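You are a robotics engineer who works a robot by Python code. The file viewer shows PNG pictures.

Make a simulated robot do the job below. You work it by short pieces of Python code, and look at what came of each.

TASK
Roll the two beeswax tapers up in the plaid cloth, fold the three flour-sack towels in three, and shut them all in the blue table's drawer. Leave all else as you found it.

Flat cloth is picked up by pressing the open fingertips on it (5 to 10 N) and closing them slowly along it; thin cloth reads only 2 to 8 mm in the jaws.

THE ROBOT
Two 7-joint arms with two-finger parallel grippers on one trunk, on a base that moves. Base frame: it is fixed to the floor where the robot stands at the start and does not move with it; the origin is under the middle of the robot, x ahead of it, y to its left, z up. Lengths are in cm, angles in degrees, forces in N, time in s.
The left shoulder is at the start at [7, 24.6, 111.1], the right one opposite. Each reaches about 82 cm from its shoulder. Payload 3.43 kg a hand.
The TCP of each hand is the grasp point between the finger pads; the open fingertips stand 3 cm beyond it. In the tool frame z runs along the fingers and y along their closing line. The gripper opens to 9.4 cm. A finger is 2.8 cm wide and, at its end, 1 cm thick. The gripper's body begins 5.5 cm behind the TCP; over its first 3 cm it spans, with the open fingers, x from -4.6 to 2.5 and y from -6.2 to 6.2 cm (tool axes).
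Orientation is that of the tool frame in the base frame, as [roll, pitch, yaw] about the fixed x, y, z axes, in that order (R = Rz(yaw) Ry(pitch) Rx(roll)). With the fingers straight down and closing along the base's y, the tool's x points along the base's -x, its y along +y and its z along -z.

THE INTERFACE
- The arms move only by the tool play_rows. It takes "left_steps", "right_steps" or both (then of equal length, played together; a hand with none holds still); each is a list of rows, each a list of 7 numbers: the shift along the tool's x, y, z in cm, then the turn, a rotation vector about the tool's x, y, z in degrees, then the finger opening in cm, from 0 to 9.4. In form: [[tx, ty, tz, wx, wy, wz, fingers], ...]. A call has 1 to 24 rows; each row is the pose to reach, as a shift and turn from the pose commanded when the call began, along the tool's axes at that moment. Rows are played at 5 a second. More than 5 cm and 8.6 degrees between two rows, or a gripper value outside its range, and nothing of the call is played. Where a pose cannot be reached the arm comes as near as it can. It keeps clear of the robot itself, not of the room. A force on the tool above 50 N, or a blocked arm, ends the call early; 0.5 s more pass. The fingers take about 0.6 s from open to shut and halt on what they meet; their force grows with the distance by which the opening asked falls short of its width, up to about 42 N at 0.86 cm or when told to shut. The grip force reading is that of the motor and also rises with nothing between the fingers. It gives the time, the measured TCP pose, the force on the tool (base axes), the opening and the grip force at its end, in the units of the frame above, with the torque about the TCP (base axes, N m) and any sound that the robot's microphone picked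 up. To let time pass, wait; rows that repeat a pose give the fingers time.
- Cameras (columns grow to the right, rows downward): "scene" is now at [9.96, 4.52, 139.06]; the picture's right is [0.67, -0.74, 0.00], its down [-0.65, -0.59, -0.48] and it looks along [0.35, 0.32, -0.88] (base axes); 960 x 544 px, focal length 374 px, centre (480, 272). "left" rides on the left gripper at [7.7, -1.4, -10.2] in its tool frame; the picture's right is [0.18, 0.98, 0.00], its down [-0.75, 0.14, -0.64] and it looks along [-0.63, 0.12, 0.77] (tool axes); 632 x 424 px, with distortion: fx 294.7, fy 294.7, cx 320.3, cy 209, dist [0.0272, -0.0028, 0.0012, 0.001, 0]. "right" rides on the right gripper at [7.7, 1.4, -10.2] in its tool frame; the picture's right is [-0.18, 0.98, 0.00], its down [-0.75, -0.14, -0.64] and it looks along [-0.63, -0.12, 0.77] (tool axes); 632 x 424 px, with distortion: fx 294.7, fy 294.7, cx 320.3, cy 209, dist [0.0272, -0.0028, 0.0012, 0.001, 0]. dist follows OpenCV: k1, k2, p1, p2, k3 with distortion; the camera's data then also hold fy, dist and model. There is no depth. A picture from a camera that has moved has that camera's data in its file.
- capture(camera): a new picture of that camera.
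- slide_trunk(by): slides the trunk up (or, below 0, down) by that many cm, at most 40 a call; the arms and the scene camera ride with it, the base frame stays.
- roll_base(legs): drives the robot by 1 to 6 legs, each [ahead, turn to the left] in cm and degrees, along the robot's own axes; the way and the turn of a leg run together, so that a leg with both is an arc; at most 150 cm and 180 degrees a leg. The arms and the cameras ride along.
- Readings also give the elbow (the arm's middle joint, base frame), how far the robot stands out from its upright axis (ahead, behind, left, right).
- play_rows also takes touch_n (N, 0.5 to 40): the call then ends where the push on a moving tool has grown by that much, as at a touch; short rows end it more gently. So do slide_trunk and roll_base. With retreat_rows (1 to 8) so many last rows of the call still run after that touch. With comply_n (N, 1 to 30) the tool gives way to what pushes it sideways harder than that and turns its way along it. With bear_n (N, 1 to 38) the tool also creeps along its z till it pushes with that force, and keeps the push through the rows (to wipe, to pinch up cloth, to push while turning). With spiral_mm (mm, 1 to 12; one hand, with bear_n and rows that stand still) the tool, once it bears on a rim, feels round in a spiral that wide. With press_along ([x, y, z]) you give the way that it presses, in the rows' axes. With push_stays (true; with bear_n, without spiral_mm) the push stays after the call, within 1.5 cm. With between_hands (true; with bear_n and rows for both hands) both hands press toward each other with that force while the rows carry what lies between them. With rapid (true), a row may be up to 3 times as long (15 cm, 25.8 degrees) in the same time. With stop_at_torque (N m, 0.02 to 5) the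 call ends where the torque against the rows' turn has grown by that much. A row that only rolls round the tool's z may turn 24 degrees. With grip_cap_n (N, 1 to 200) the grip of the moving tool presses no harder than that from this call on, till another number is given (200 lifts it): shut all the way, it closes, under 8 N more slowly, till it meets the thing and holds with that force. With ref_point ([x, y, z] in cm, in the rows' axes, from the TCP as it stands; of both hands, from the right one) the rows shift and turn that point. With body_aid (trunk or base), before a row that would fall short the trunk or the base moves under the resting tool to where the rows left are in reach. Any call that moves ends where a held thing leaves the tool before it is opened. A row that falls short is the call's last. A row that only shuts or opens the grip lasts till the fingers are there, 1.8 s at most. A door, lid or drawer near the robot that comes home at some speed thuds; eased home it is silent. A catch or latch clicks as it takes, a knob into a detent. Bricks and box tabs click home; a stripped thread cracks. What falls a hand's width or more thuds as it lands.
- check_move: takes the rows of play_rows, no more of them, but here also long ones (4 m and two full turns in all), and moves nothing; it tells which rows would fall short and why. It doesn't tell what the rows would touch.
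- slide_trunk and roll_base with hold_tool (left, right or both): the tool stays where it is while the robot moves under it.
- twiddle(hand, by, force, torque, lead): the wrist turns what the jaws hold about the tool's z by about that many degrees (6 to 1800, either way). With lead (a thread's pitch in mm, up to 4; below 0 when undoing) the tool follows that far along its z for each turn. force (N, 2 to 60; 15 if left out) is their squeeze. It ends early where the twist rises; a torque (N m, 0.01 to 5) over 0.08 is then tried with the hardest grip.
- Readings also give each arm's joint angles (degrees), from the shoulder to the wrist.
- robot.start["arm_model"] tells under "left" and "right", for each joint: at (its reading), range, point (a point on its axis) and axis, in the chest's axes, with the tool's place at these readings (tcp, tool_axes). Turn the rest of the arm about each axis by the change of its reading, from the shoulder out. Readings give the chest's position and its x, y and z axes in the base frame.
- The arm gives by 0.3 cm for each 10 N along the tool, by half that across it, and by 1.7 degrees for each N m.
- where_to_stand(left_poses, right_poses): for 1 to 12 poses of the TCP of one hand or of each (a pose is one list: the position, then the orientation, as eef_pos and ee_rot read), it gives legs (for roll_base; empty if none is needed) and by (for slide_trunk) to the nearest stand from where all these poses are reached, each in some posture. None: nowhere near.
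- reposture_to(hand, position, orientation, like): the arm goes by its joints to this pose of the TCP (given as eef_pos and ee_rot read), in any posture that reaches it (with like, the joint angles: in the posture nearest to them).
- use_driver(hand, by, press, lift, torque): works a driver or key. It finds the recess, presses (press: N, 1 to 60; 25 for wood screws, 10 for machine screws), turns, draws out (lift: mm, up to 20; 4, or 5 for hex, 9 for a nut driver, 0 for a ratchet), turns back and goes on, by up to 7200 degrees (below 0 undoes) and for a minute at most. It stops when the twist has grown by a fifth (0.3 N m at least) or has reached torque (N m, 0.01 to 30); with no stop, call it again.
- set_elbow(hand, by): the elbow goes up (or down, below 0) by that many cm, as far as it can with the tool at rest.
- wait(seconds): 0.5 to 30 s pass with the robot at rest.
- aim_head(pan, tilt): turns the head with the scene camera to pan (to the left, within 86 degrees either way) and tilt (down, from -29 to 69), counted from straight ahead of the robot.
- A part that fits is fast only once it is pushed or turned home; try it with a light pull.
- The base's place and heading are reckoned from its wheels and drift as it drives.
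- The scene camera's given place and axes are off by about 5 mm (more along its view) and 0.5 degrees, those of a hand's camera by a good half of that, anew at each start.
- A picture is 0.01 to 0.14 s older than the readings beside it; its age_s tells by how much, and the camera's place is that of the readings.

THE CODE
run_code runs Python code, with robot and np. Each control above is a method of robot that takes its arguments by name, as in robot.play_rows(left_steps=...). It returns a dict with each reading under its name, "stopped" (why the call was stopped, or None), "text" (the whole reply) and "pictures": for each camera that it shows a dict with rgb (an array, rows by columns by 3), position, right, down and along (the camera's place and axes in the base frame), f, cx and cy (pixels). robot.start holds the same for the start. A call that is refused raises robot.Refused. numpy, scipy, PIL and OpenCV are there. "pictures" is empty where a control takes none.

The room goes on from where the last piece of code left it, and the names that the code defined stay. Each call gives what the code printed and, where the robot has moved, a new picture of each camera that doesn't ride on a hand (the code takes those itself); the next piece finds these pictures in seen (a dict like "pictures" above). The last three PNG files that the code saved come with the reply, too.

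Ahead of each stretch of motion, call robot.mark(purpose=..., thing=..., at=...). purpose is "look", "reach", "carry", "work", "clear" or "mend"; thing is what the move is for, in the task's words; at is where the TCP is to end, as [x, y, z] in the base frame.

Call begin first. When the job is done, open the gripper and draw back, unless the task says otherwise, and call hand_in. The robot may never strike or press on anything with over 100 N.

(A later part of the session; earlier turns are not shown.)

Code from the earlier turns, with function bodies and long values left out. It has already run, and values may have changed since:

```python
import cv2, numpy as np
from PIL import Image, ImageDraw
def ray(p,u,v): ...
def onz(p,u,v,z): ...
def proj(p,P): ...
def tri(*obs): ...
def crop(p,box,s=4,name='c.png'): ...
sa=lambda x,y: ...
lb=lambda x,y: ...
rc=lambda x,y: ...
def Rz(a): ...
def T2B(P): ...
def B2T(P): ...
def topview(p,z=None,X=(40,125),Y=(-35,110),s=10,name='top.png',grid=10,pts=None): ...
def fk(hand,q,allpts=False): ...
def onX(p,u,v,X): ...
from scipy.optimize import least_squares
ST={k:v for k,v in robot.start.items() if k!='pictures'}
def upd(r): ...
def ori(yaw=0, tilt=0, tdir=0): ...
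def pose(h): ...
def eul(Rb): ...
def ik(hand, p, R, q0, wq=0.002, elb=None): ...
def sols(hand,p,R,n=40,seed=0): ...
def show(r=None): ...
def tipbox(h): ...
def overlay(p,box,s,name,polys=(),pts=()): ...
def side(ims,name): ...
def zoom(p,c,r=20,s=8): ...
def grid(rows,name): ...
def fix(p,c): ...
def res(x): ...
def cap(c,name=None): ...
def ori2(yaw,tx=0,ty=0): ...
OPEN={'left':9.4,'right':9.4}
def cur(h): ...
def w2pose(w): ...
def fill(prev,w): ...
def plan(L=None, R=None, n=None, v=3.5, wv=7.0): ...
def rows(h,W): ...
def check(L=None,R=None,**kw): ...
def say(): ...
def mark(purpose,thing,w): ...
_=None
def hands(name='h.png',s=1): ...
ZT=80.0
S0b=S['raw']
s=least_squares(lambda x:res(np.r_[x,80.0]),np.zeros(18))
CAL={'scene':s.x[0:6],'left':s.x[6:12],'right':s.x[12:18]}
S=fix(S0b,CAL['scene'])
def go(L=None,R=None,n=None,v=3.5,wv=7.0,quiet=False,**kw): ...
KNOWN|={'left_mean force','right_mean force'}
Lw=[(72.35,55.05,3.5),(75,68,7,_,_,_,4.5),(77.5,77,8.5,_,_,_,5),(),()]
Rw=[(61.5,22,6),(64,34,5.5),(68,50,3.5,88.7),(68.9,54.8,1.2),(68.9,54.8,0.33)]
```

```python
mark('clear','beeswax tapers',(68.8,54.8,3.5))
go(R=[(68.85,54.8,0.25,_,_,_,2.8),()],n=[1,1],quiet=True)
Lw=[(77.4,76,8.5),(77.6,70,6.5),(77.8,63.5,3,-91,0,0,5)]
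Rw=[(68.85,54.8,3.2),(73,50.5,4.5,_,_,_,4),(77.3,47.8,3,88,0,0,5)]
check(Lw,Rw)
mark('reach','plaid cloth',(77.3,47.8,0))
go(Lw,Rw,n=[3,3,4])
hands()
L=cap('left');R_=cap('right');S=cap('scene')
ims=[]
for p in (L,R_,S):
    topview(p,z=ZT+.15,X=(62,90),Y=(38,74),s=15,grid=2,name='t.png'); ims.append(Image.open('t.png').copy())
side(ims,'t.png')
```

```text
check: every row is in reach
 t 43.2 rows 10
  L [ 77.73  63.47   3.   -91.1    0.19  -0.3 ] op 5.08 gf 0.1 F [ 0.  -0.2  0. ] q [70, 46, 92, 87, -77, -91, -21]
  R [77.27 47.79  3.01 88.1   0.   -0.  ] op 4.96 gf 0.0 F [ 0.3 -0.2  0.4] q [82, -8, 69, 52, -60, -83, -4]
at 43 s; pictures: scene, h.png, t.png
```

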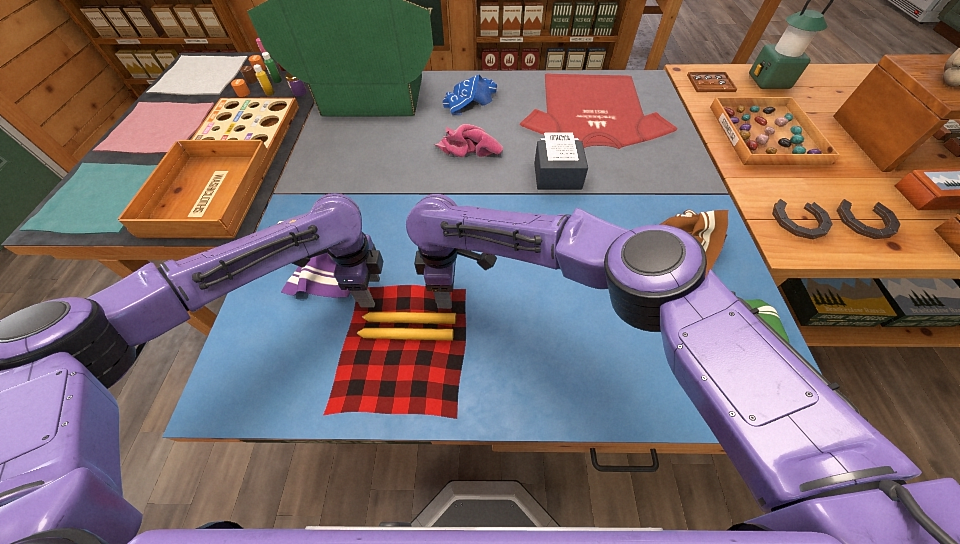

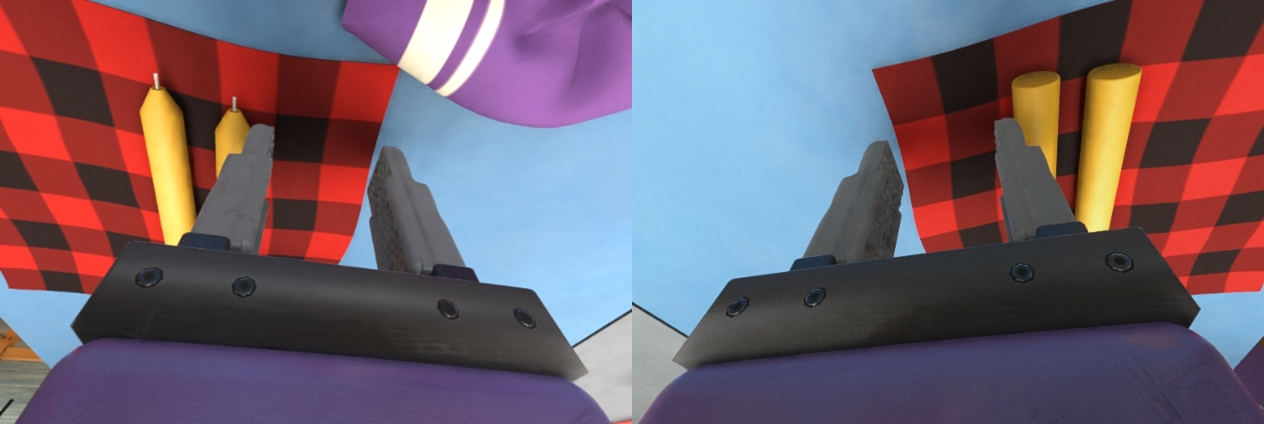

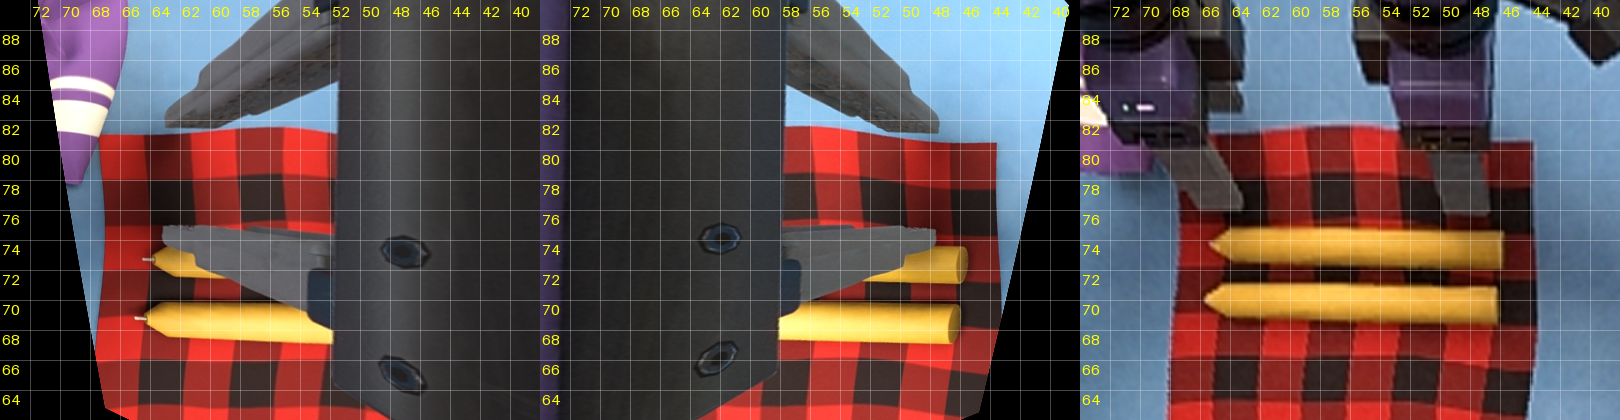

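```python
def pinch(hs,force=7,step=0.55,pre=3,**kw):
    k=int(np.ceil(max(OPEN[h] for h in hs)/step)); a={}
    for h in hs:
        o=[OPEN[h]]*pre+list(np.linspace(OPEN[h],0,k+1)[1:])+[0]
        a[h+'_steps']=[[0,0,0,0,0,0,float(x)] for x in o]; OPEN[h]=0.0
    r=upd(robot.play_rows(**a,bear_n=force,grip_cap_n=200,**kw))
    print('pinch',r['stopped'],r['text'].split('time:')[0].strip(),{k:x for k,x in r.items() if k not in KNOWN},'t',r['time']); say(); return r
go([(78.05,63.5,0.45,-91,0,0,4.6)],[(77.5,47.8,0.45,88,0,0,4.6)],n=[4],quiet=True)
mark('work','plaid cloth',(77.5,47.8,0))
pinch(['left','right'])
hands(s=1.3)
```

```text
pinch None  {} t 54.0
  L [ 78.09  63.47   0.2  -91.    -0.    -0.1 ] op 0.71 gf 6.4 F [ 0.1 -1.1  6.7] q [67, 44, 91, 83, -79, -88, -24]
  R [77.47 47.87  0.13 88.1   0.29 -0.21] op 0.22 gf 41.7 F [-0.9  0.   6.8] q [78, -11, 68, 46, -62, -80, -8]
at 54 s; pictures: scene, h.png
```

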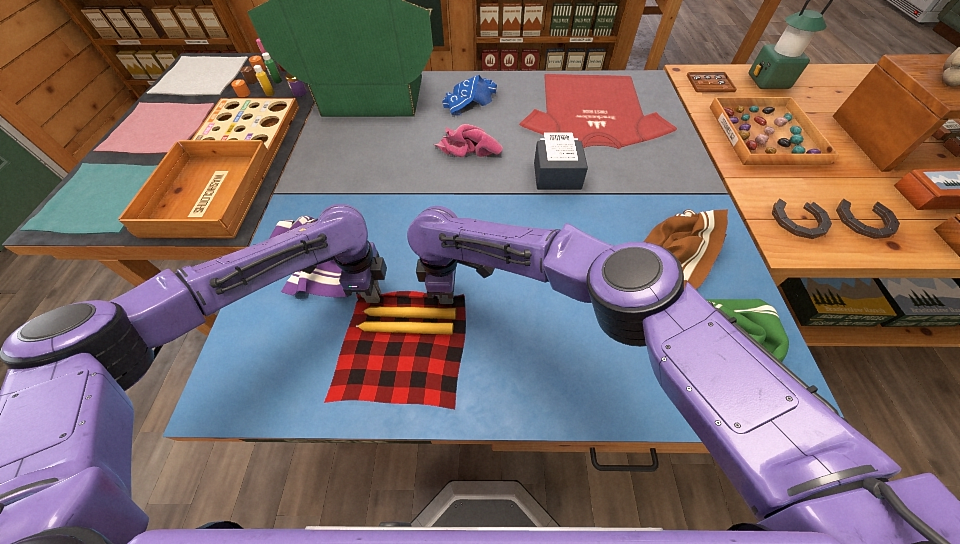

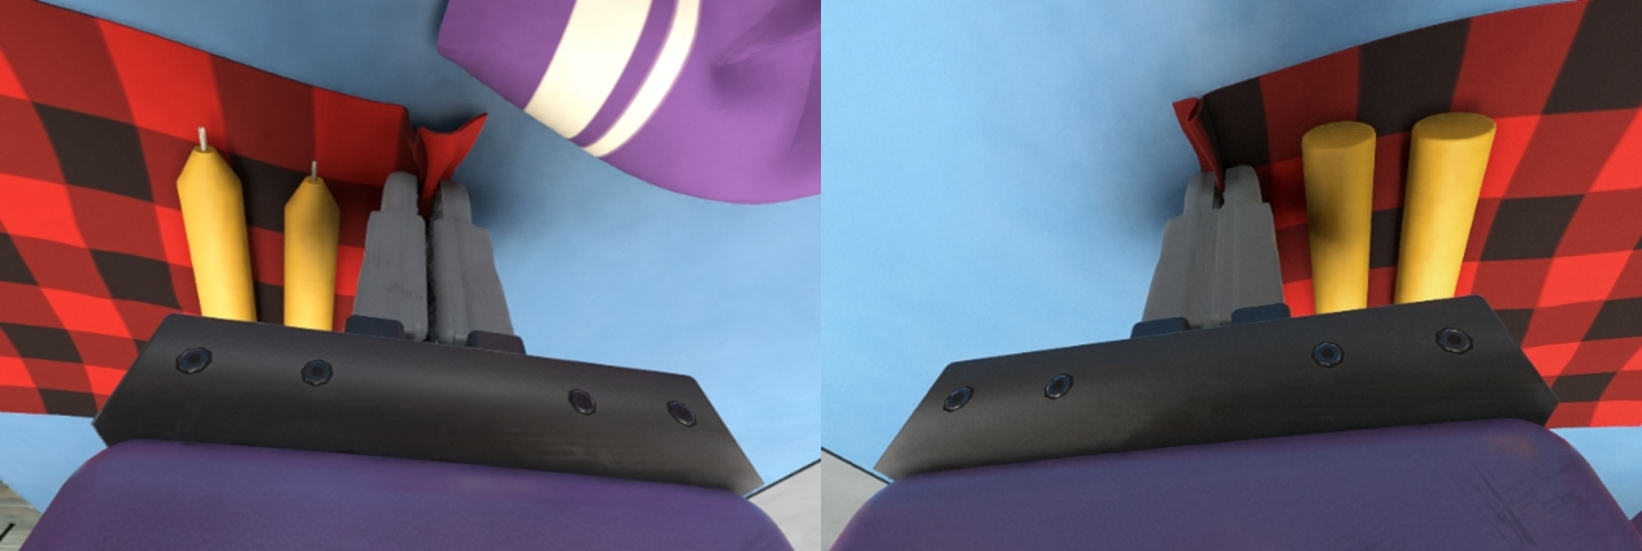

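```python
go([(_,_,0.55,_,_,_,0),(),()],n=[1,1,1],grip_cap_n=200)
if ST['left_gripper_force']>20:
    Lw=[(77.6,63.5,2.2,_,10),(74.8,63.4,3.7,_,28),(70.0,63.3,3.2,_,45)]
    Rw=[(77.0,47.85,2.2,_,10),(74.2,47.8,3.7,_,28),(69.5,47.7,3.2,_,45)]
    check(Lw,Rw)
    mark('work','plaid cloth',(69.7,55,3.2))
    go(Lw,Rw,n=[4,4,5])
hands(s=1.3)
```

```text
t 54.9 rows 3
  L [ 78.03  63.55   0.24 -91.    -0.3   -0.09] op 0.68 gf 5.6 F [-0.4 -1.   0.4] q [67, 44, 91, 83, -79, -88, -24]
  R [77.48 47.88  0.13 88.1   0.29 -0.21] op 0.22 gf 42.4 F [-0.3  0.5  6.2] q [79, -10, 68, 46, -62, -80, -7]
at 55 s; pictures: scene, h.png
```

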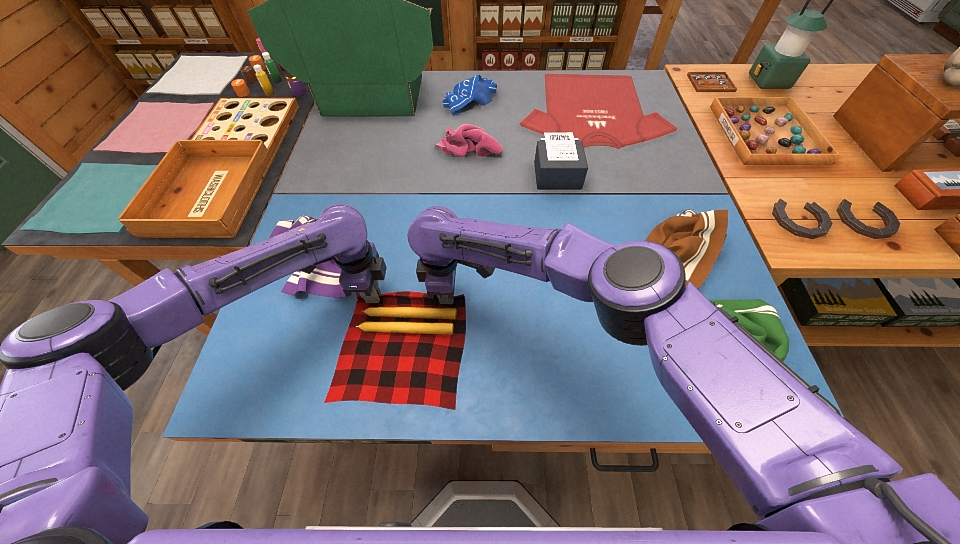

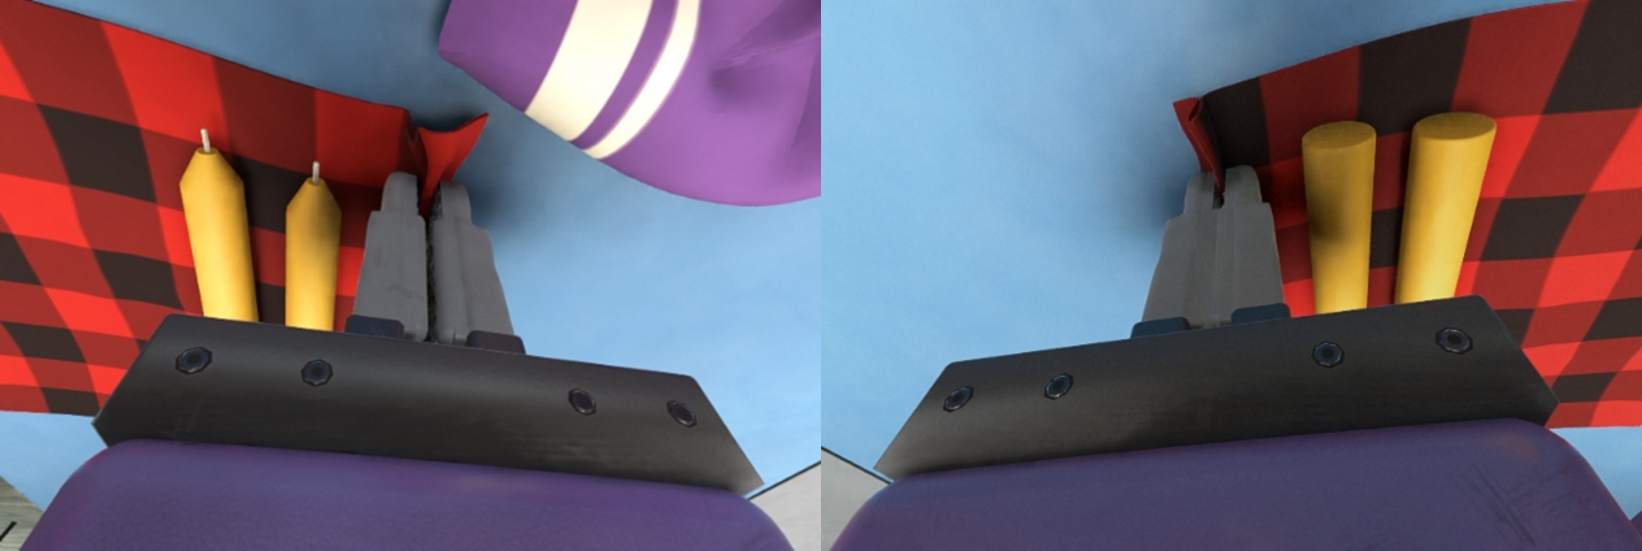

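```python
Lw=[(77.6,63.5,2.2,_,10),(74.8,63.4,3.7,_,28),(70.0,63.3,3.2,_,45)]
Rw=[(77.0,47.85,2.4,_,10),(74.2,47.8,3.9,_,28),(69.5,47.7,3.4,_,45)]
check(Lw,Rw)
mark('work','plaid cloth',(69.7,55,3.2))
go(Lw,Rw,n=[4,4,5])
hands(s=1.3)
```

```text
check: every row is in reach
 t 58.0 rows 13
  L [ 70.02  63.28   3.11 -91.45  45.3   -0.48] op 0.71 gf 6.8 F [1.2 0.4 0.5] q [51, 70, 85, 130, -159, -70, 19]
  R [69.54 47.65  3.17 88.1  44.91 -0.15] op 0.22 gf 41.9 F [0.4 0.9 0.7] q [96, -13, 48, 98, -110, -84, 70]
at 58 s; pictures: scene, h.png
```

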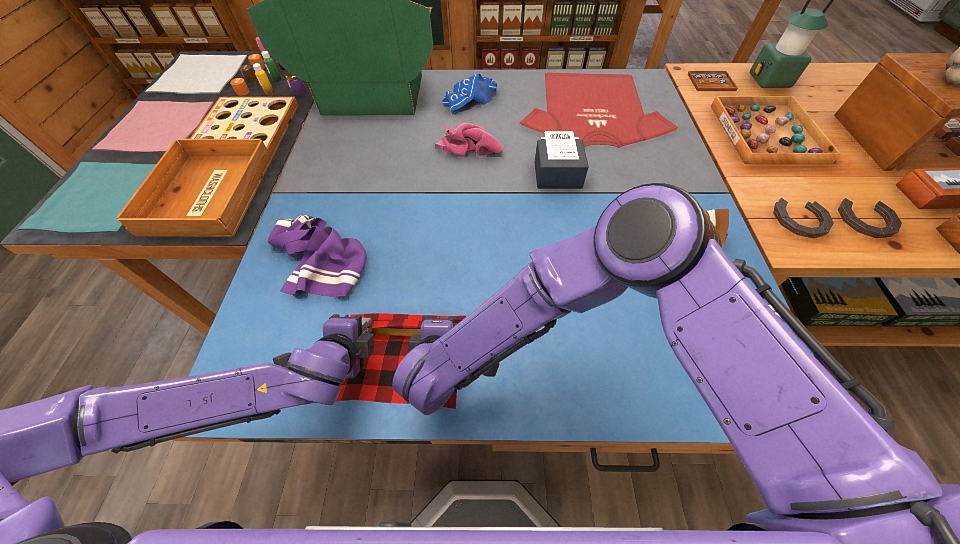

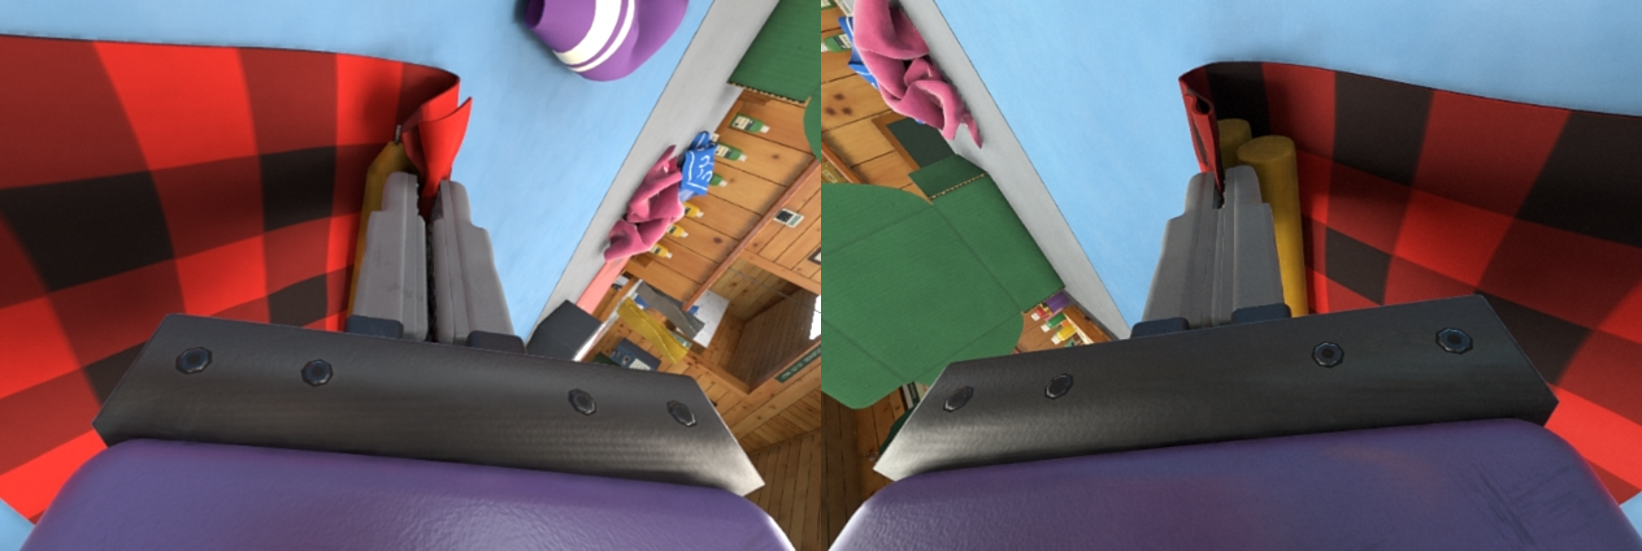

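```python
L=cap('left');R_=cap('right');S=cap('scene')
def T(p,u,v,h=0.15): return (B2T(onz(p,u,v,ZT+h))-[0,0,ZT]).round(2)
print(T(R_,342.5,116,1.25),T(R_,317,100,1.25),T(L,305,108,1.25))
side([overlay(L,(240,30,400,190),4,None),overlay(R_,(240,30,400,190),4,None)],'a.png')
topview(S,z=ZT+1,X=(50,85),Y=(38,74),s=20,grid=2,name='t.png')
print(ST['chest axes'],ST['chest position'],ST['robot x, y, heading'])
```

```text
[69.36 46.34  1.25] [71.05 45.68  1.25] [70.3  64.88  1.25]
[[0.9378, 0.347, -0.0001], [-0.347, 0.9378, -0.0003], [0.0, 0.0003, 1.0]] [8.69, 45.92, 120.81] [8.86, 45.57, 20.3]
at 58 s; pictures: a.png, t.png
```

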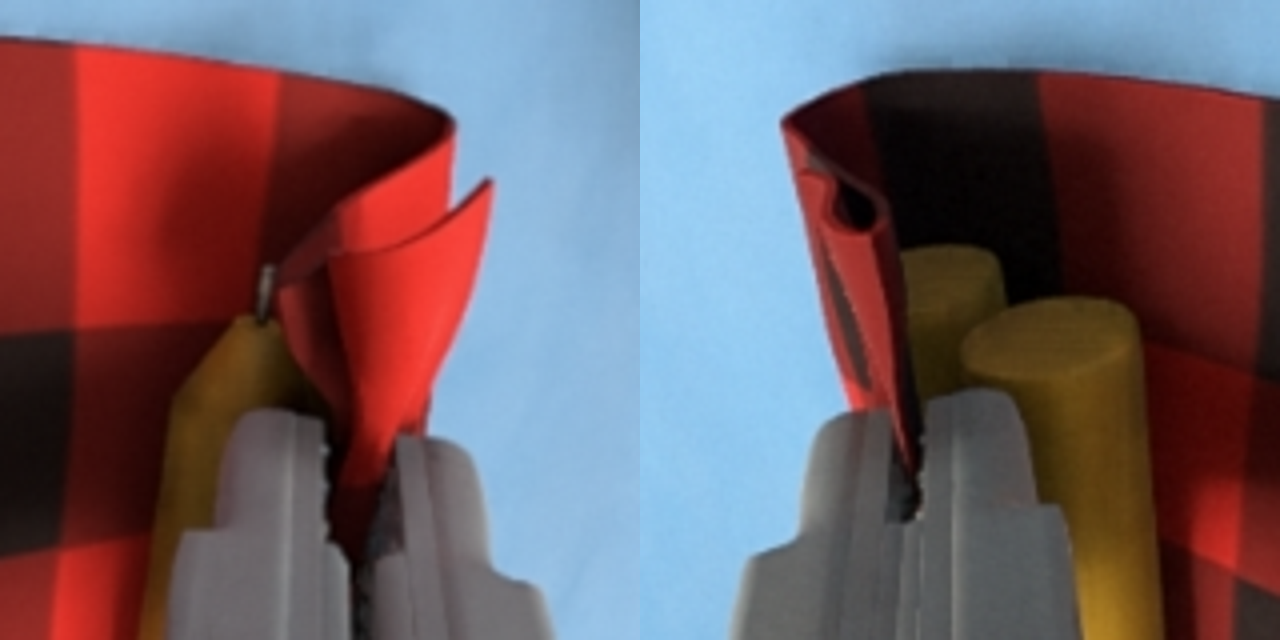

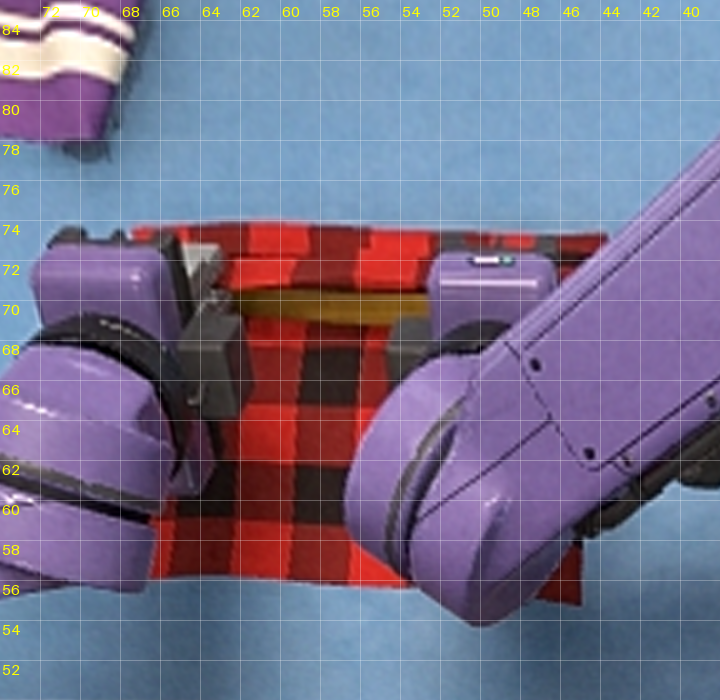

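```python
mark('clear','plaid cloth',(66,55,6))
go([(69.9,_,3.4,_,_,_,2.4),()],[(69.3,_,3.4,_,_,_,2.4),()],n=[1,2])
L=cap('left');R_=cap('right')
side([overlay(L,(200,10,440,210),3,None),overlay(R_,(200,10,440,210),3,None)],'a.png')
```

```text
t 58.7 rows 3
  L [ 69.96  63.32   3.39 -90.95  45.2   -0.08] op 2.42 gf 0.1 F [0.9 0.4 0.4] q [51, 70, 85, 130, -159, -71, 19]
  R [69.35 47.68  3.43 88.05 44.91 -0.31] op 2.42 gf 0.0 F [-0.5  0.8  0.7] q [97, -13, 48, 99, -110, -84, 70]
at 59 s; pictures: scene, a.png
```

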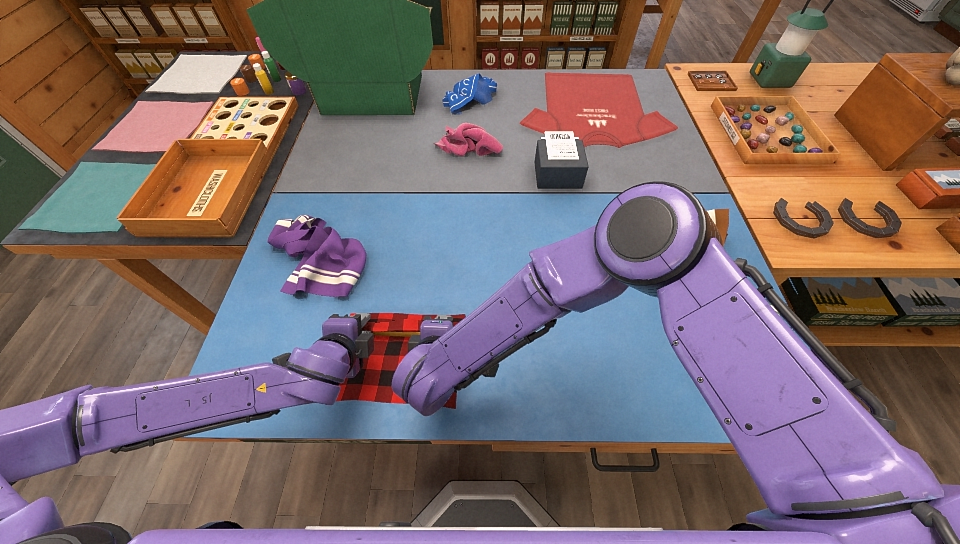

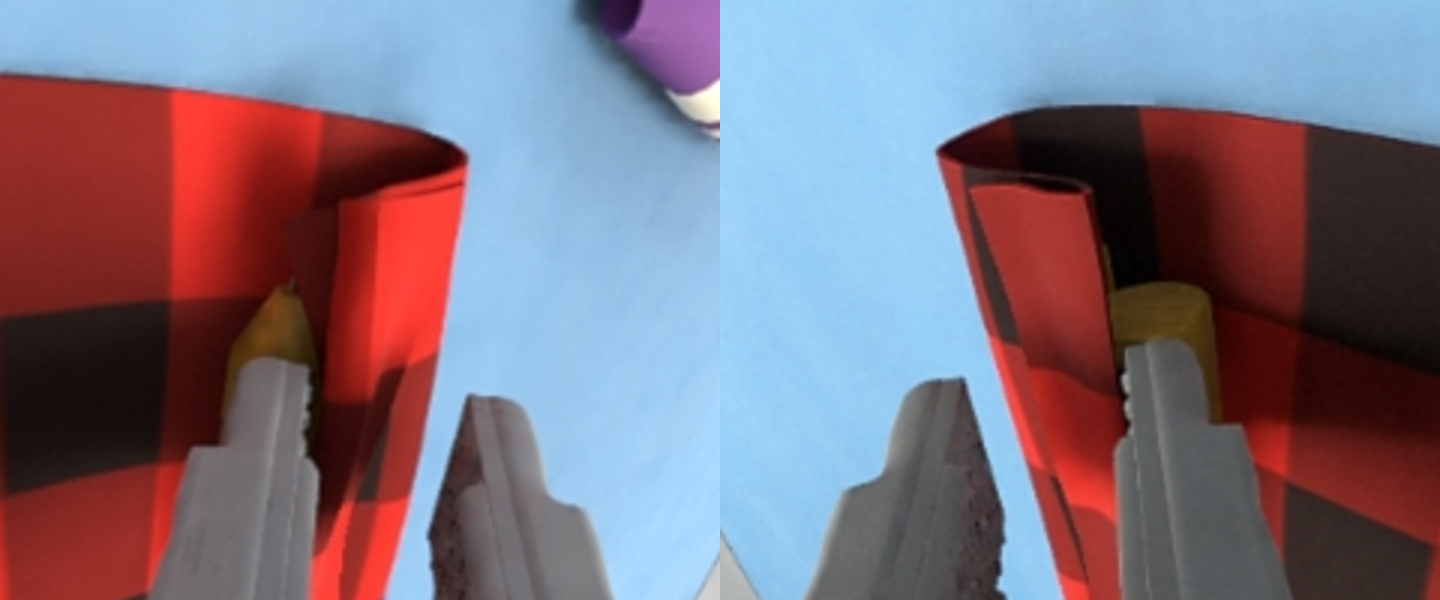

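```python
Lw=[(69.8,63.2,5.0,-91.5,38,0,2.0),(73.0,62.8,4.6,-93,0,0,1.25)]
Rw=[(69.2,47.9,5.0,88,38,0,2.0),(72.2,48.3,4.6,87,0,0,1.25)]
mark('reach','plaid cloth',(72.6,55,3))
go(Lw,Rw,n=[3,7])
def views(X,Y,h=1.25,s=15,g=2,name='t.png',cams=('left','right','scene')):
    ims=[]
    for c in cams:
        topview(cap(c),z=ZT+h,X=X,Y=Y,s=s,grid=g,name=name); ims.append(Image.open(name).copy())
    side(ims,name)
hands(s=1.3); views((52,80),(39,73),h=2.0)
```

```text
t 61.3 rows 10
  L [ 72.97  62.79   4.63 -93.4    0.02   0.3 ] op 1.21 gf 0.1 F [-0.1 -0.1 -0.2] q [70, 52, 92, 101, -78, -94, -15]
  R [72.1  48.33  4.58 87.   -0.39  0.22] op 1.33 gf 0.2 F [-0.1 -0.4  0. ] q [88, -3, 67, 70, -61, -80, 8]
at 61 s; pictures: scene, h.png, t.png
```

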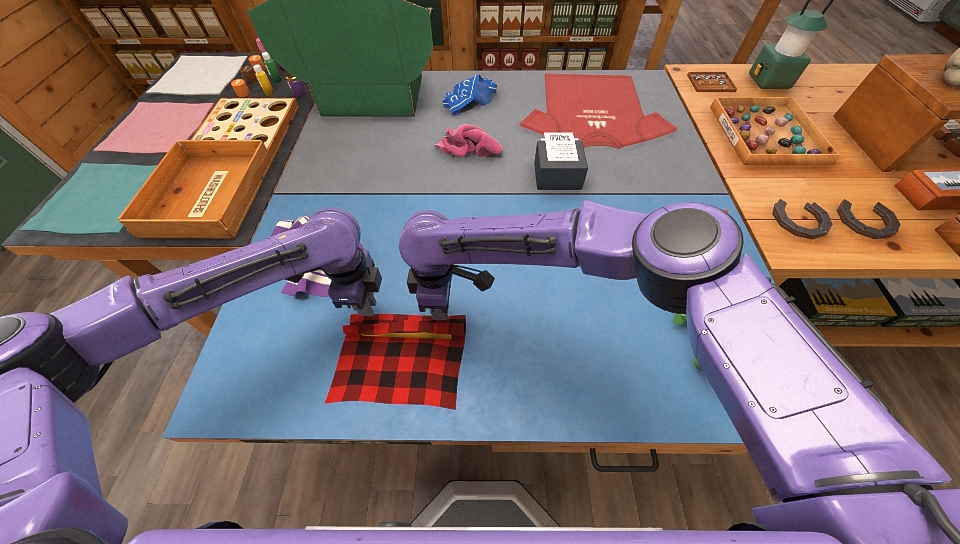

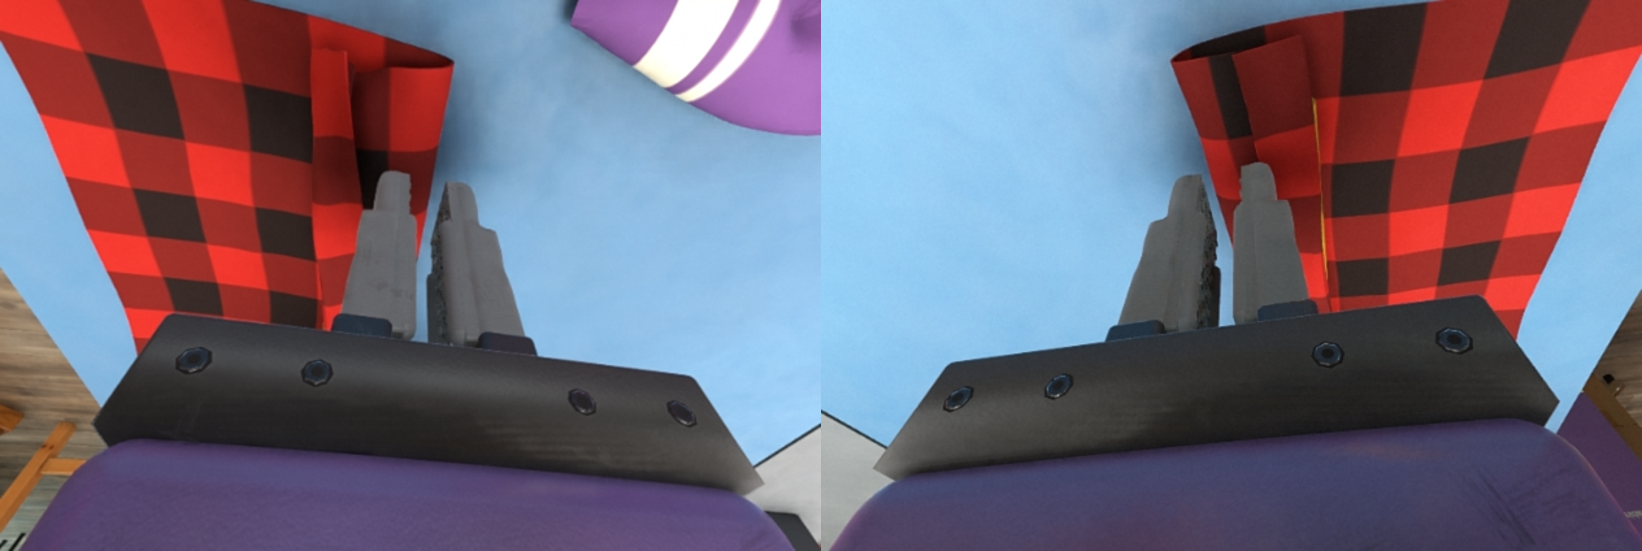

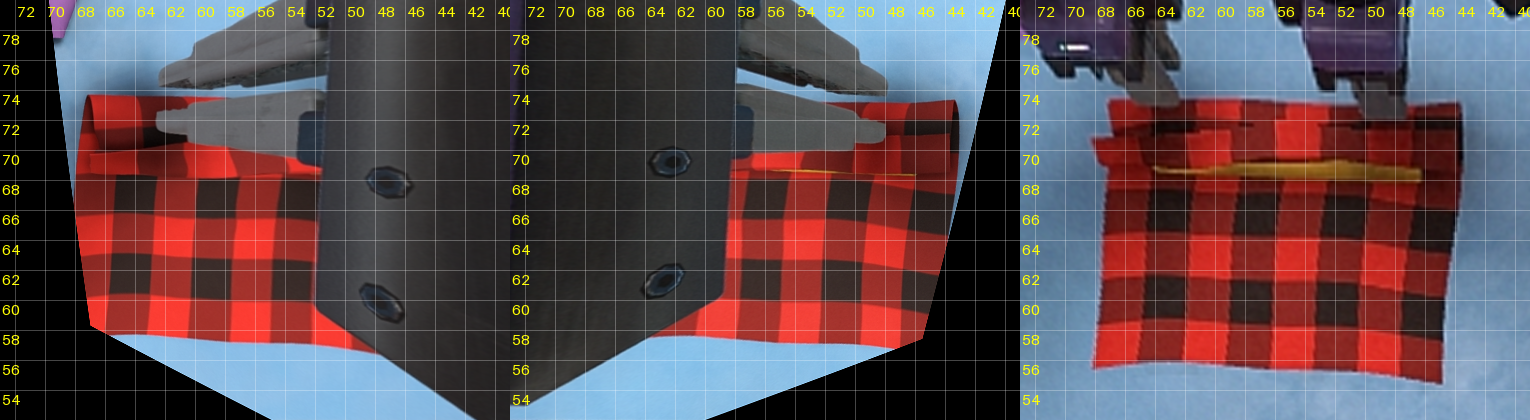

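```python
def stroke(d,force=4,pre=3,step=0.7,hs=('left','right'),dR=None):
    k=int(np.ceil(np.linalg.norm(d)/step)); a={}
    for h in hs:
        R=pose(h)[1]; dd=np.array([*(dR if (h=='right' and dR is not None) else d),0.])
        a[h+'_steps']=[[*[float(x) for x in R.T@dd*f],0,0,0,OPEN[h]] for f in [0]*pre+list(np.linspace(0,1,k+1)[1:])]
    r=upd(robot.play_rows(**a,bear_n=force))
    print('stroke',r['stopped'],r['text'].split('time:')[0].strip(),{k:x for k,x in r.items() if k not in KNOWN},'t',r['time']); say(); return r
go([(73.0,62.8,2.9)],[(72.6,48.3,2.9)],n=[3],quiet=True)
mark('work','plaid cloth',(68,55,2.6))
stroke((-4.5,0.15))
hands(s=1.3); views((52,80),(39,73),h=2.0)
```

```text
stroke None  {} t 65.4
  L [ 68.42  62.88   2.36 -93.3    0.32   0.28] op 1.21 gf 0.1 F [ 1.1 -0.2  2.9] q [68, 57, 88, 110, -83, -89, -12]
  R [68.18 48.37  2.43 86.9  -0.19  0.11] op 1.33 gf 0.0 F [1.2 0.1 2.8] q [88, -3, 63, 78, -64, -75, 13]
at 65 s; pictures: scene, h.png, t.png
```

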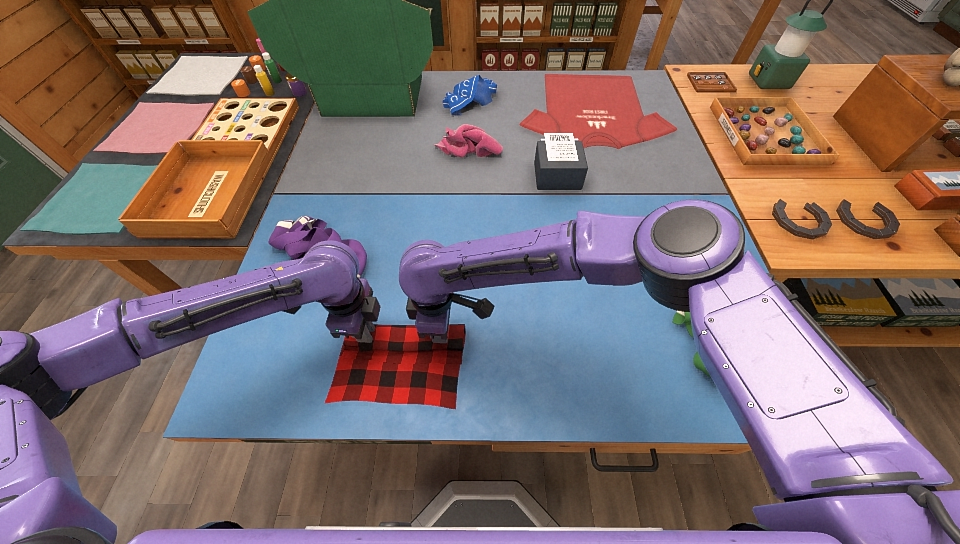

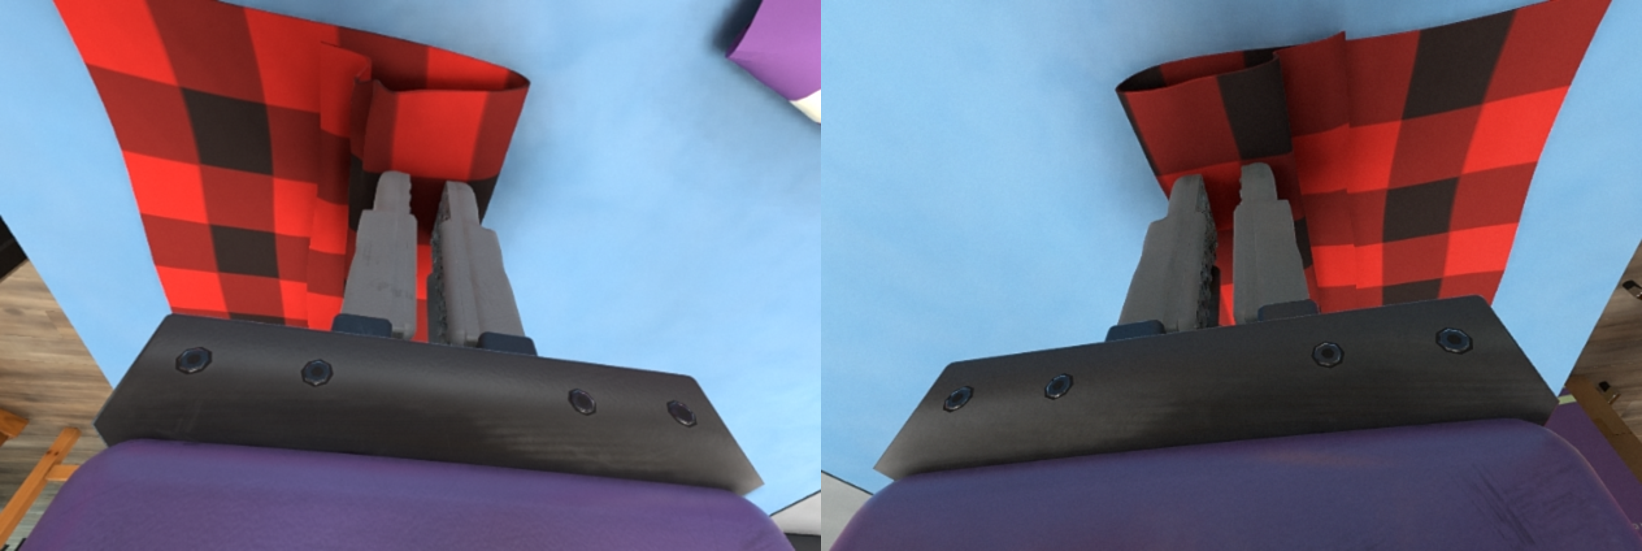

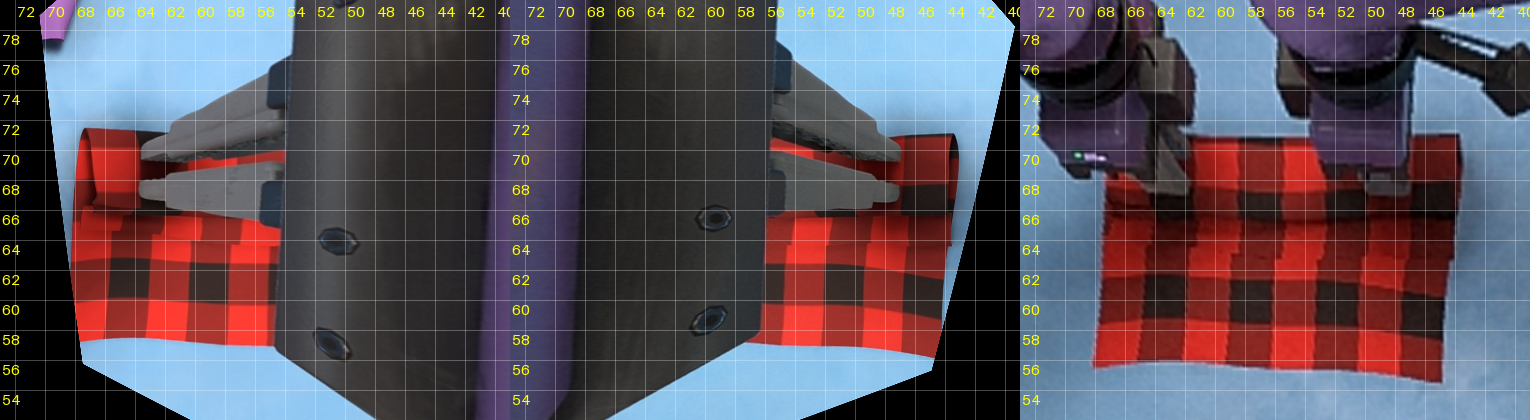

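```python
def endview(name='a.png'):
    L=cap('left');R_=cap('right')
    side([overlay(L,(160,0,460,200),3,None),overlay(R_,(172,0,472,200),3,None)],name)
views((54,76),(40,72),h=0.3,s=18,name='b.png')
mark('work','plaid cloth',(65.5,55,2.4))
stroke((-2.8,0.1),pre=1)
endview(); views((54,76),(40,72),h=0.3,s=18)
```

```text
stroke None  {} t 67.5
  L [ 65.65  62.95   2.35 -93.4    0.31   0.18] op 1.21 gf 0.5 F [ 1.2 -0.2  4.8] q [68, 61, 86, 116, -85, -88, -9]
  R [65.34 48.47  2.44 87.    0.1  -0.01] op 1.08 gf 0.8 F [ 1.3 -0.7  3.2] q [91, -3, 61, 84, -66, -73, 18]
at 68 s; pictures: scene, b.png, a.png, t.png
```

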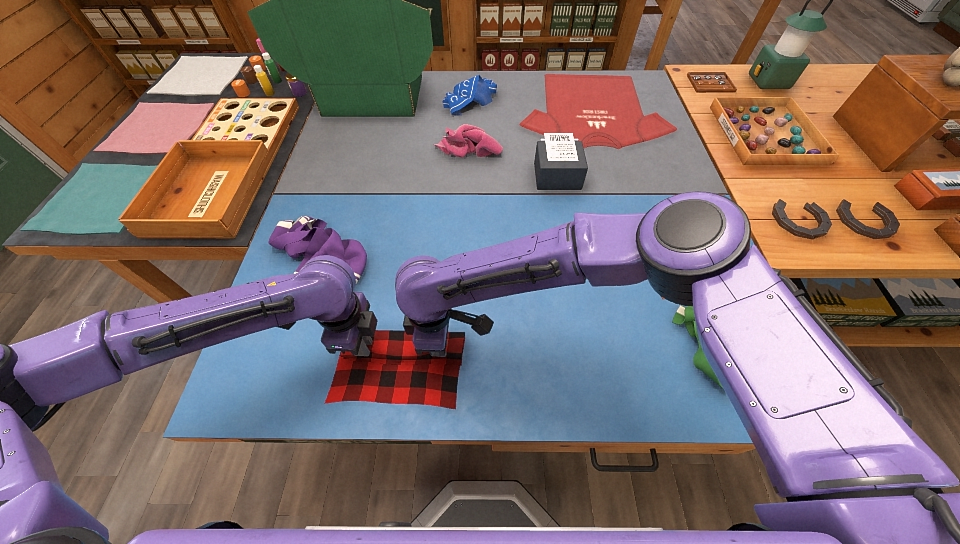

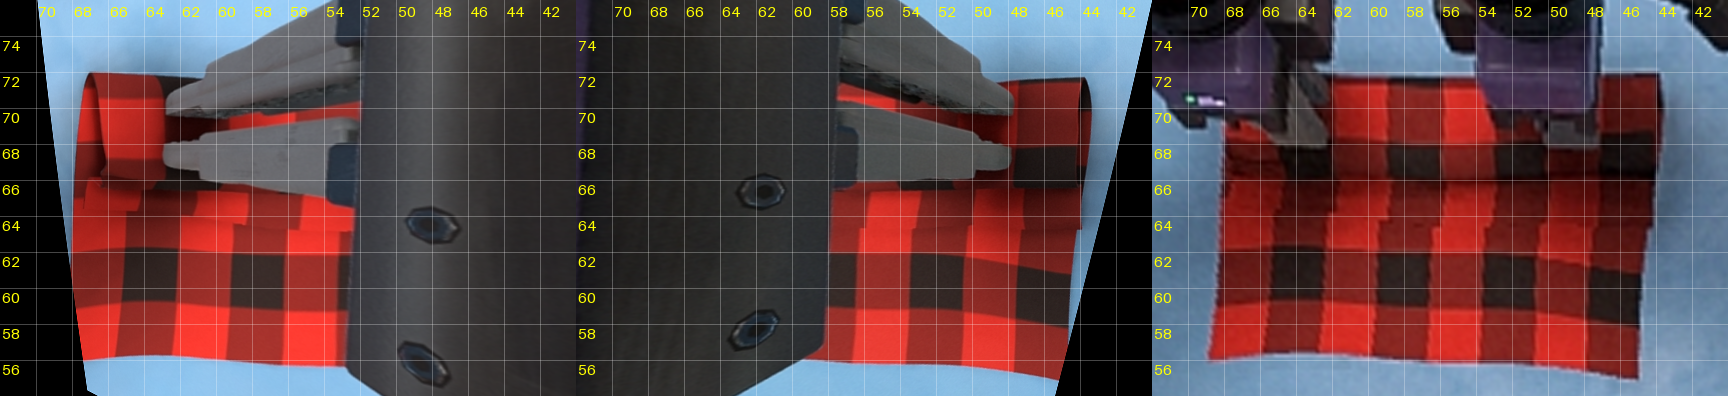

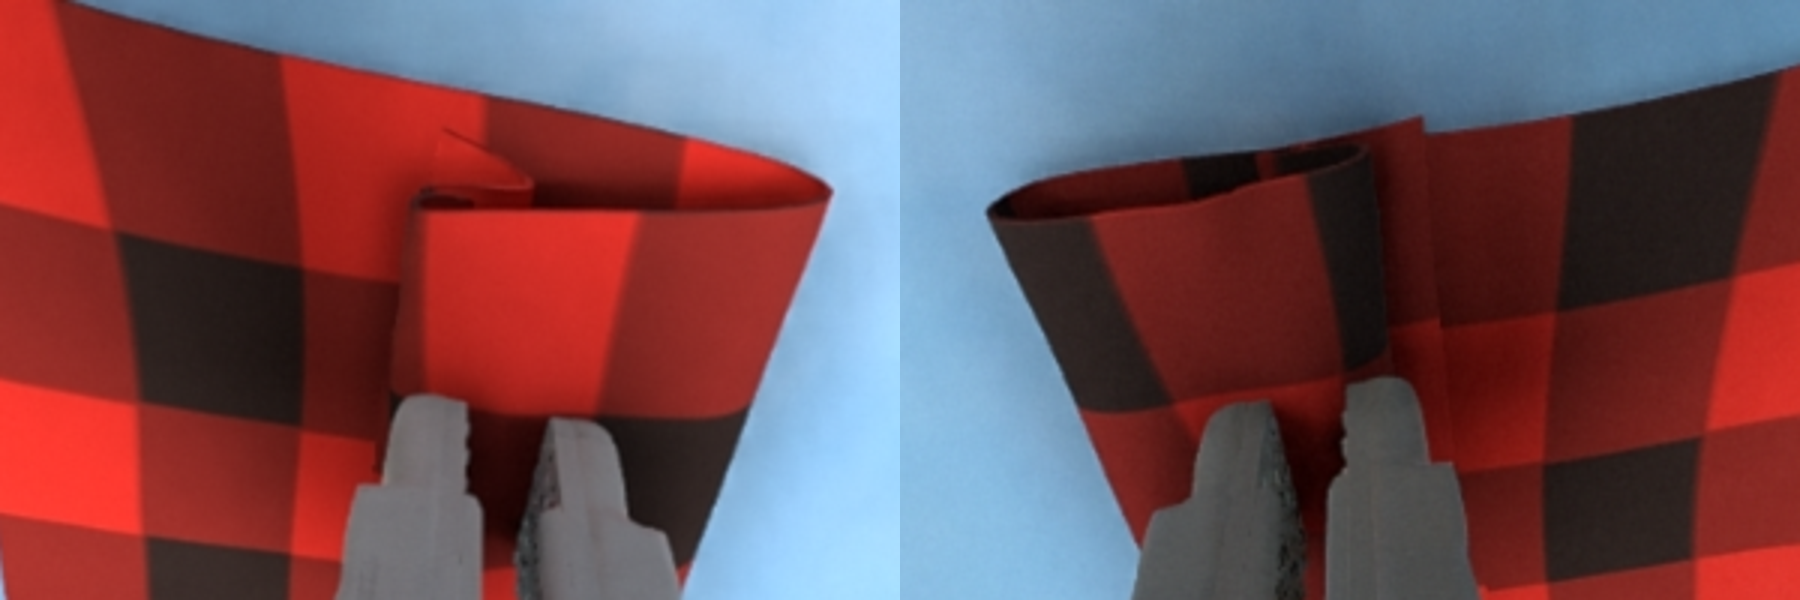

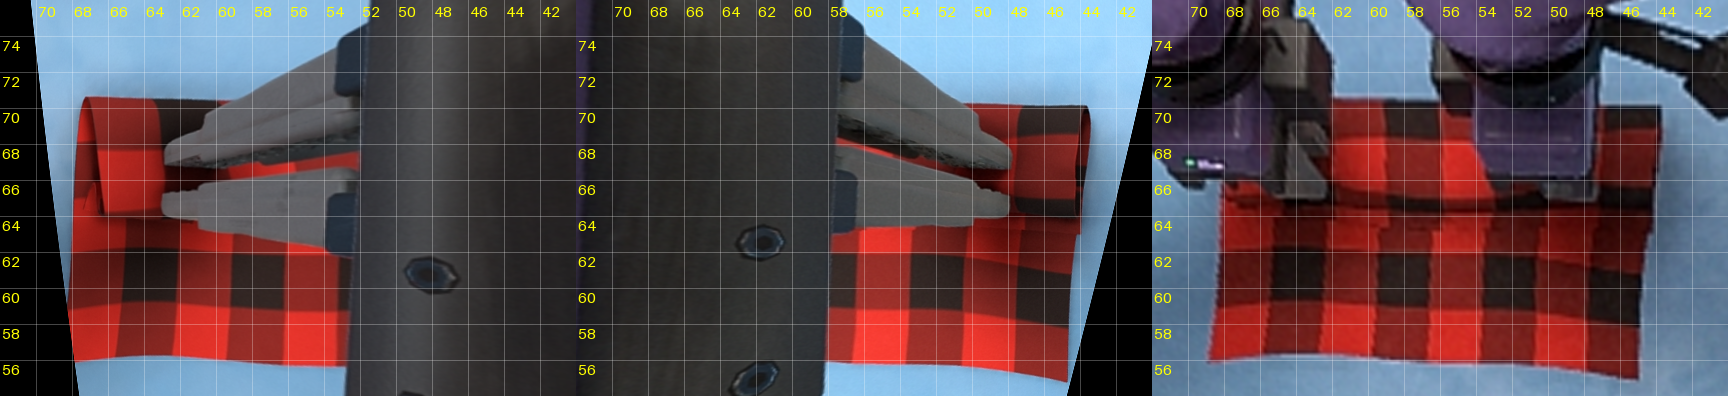

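```python
def reset(xl,xr,yl=None,yr=None,h=2.9):
    cl,cr=cur('left'),cur('right')
    go([(cl[0]+0.2,_,h+0.9),(xl-0.3,yl,h+0.9),(xl,_,h)],[(cr[0]+0.2,_,h+0.9),(xr-0.3,yr,h+0.9),(xr,_,h)],n=[2,2,2],quiet=True)
mark('work','plaid cloth',(61.5,55,2.6))
reset(69.1,68.8,62.8,48.4)
endview('b.png')
stroke((-7.2,0.25),pre=2)
endview(); views((50,72),(40,72),h=1.3,s=18)
```

```text
stroke None  {} t 72.3
  L [ 62.02  63.07   2.3  -93.3    0.3   -0.02] op 1.21 gf 0.0 F [ 1.7 -0.8  4.7] q [70, 65, 81, 123, -88, -86, -6]
  R [61.68 48.64  2.39 86.9   0.21  0.09] op 1.08 gf 0.5 F [1.7 0.8 4.2] q [94, -4, 59, 91, -67, -69, 24]
at 72 s; pictures: scene, b.png, a.png, t.png
```

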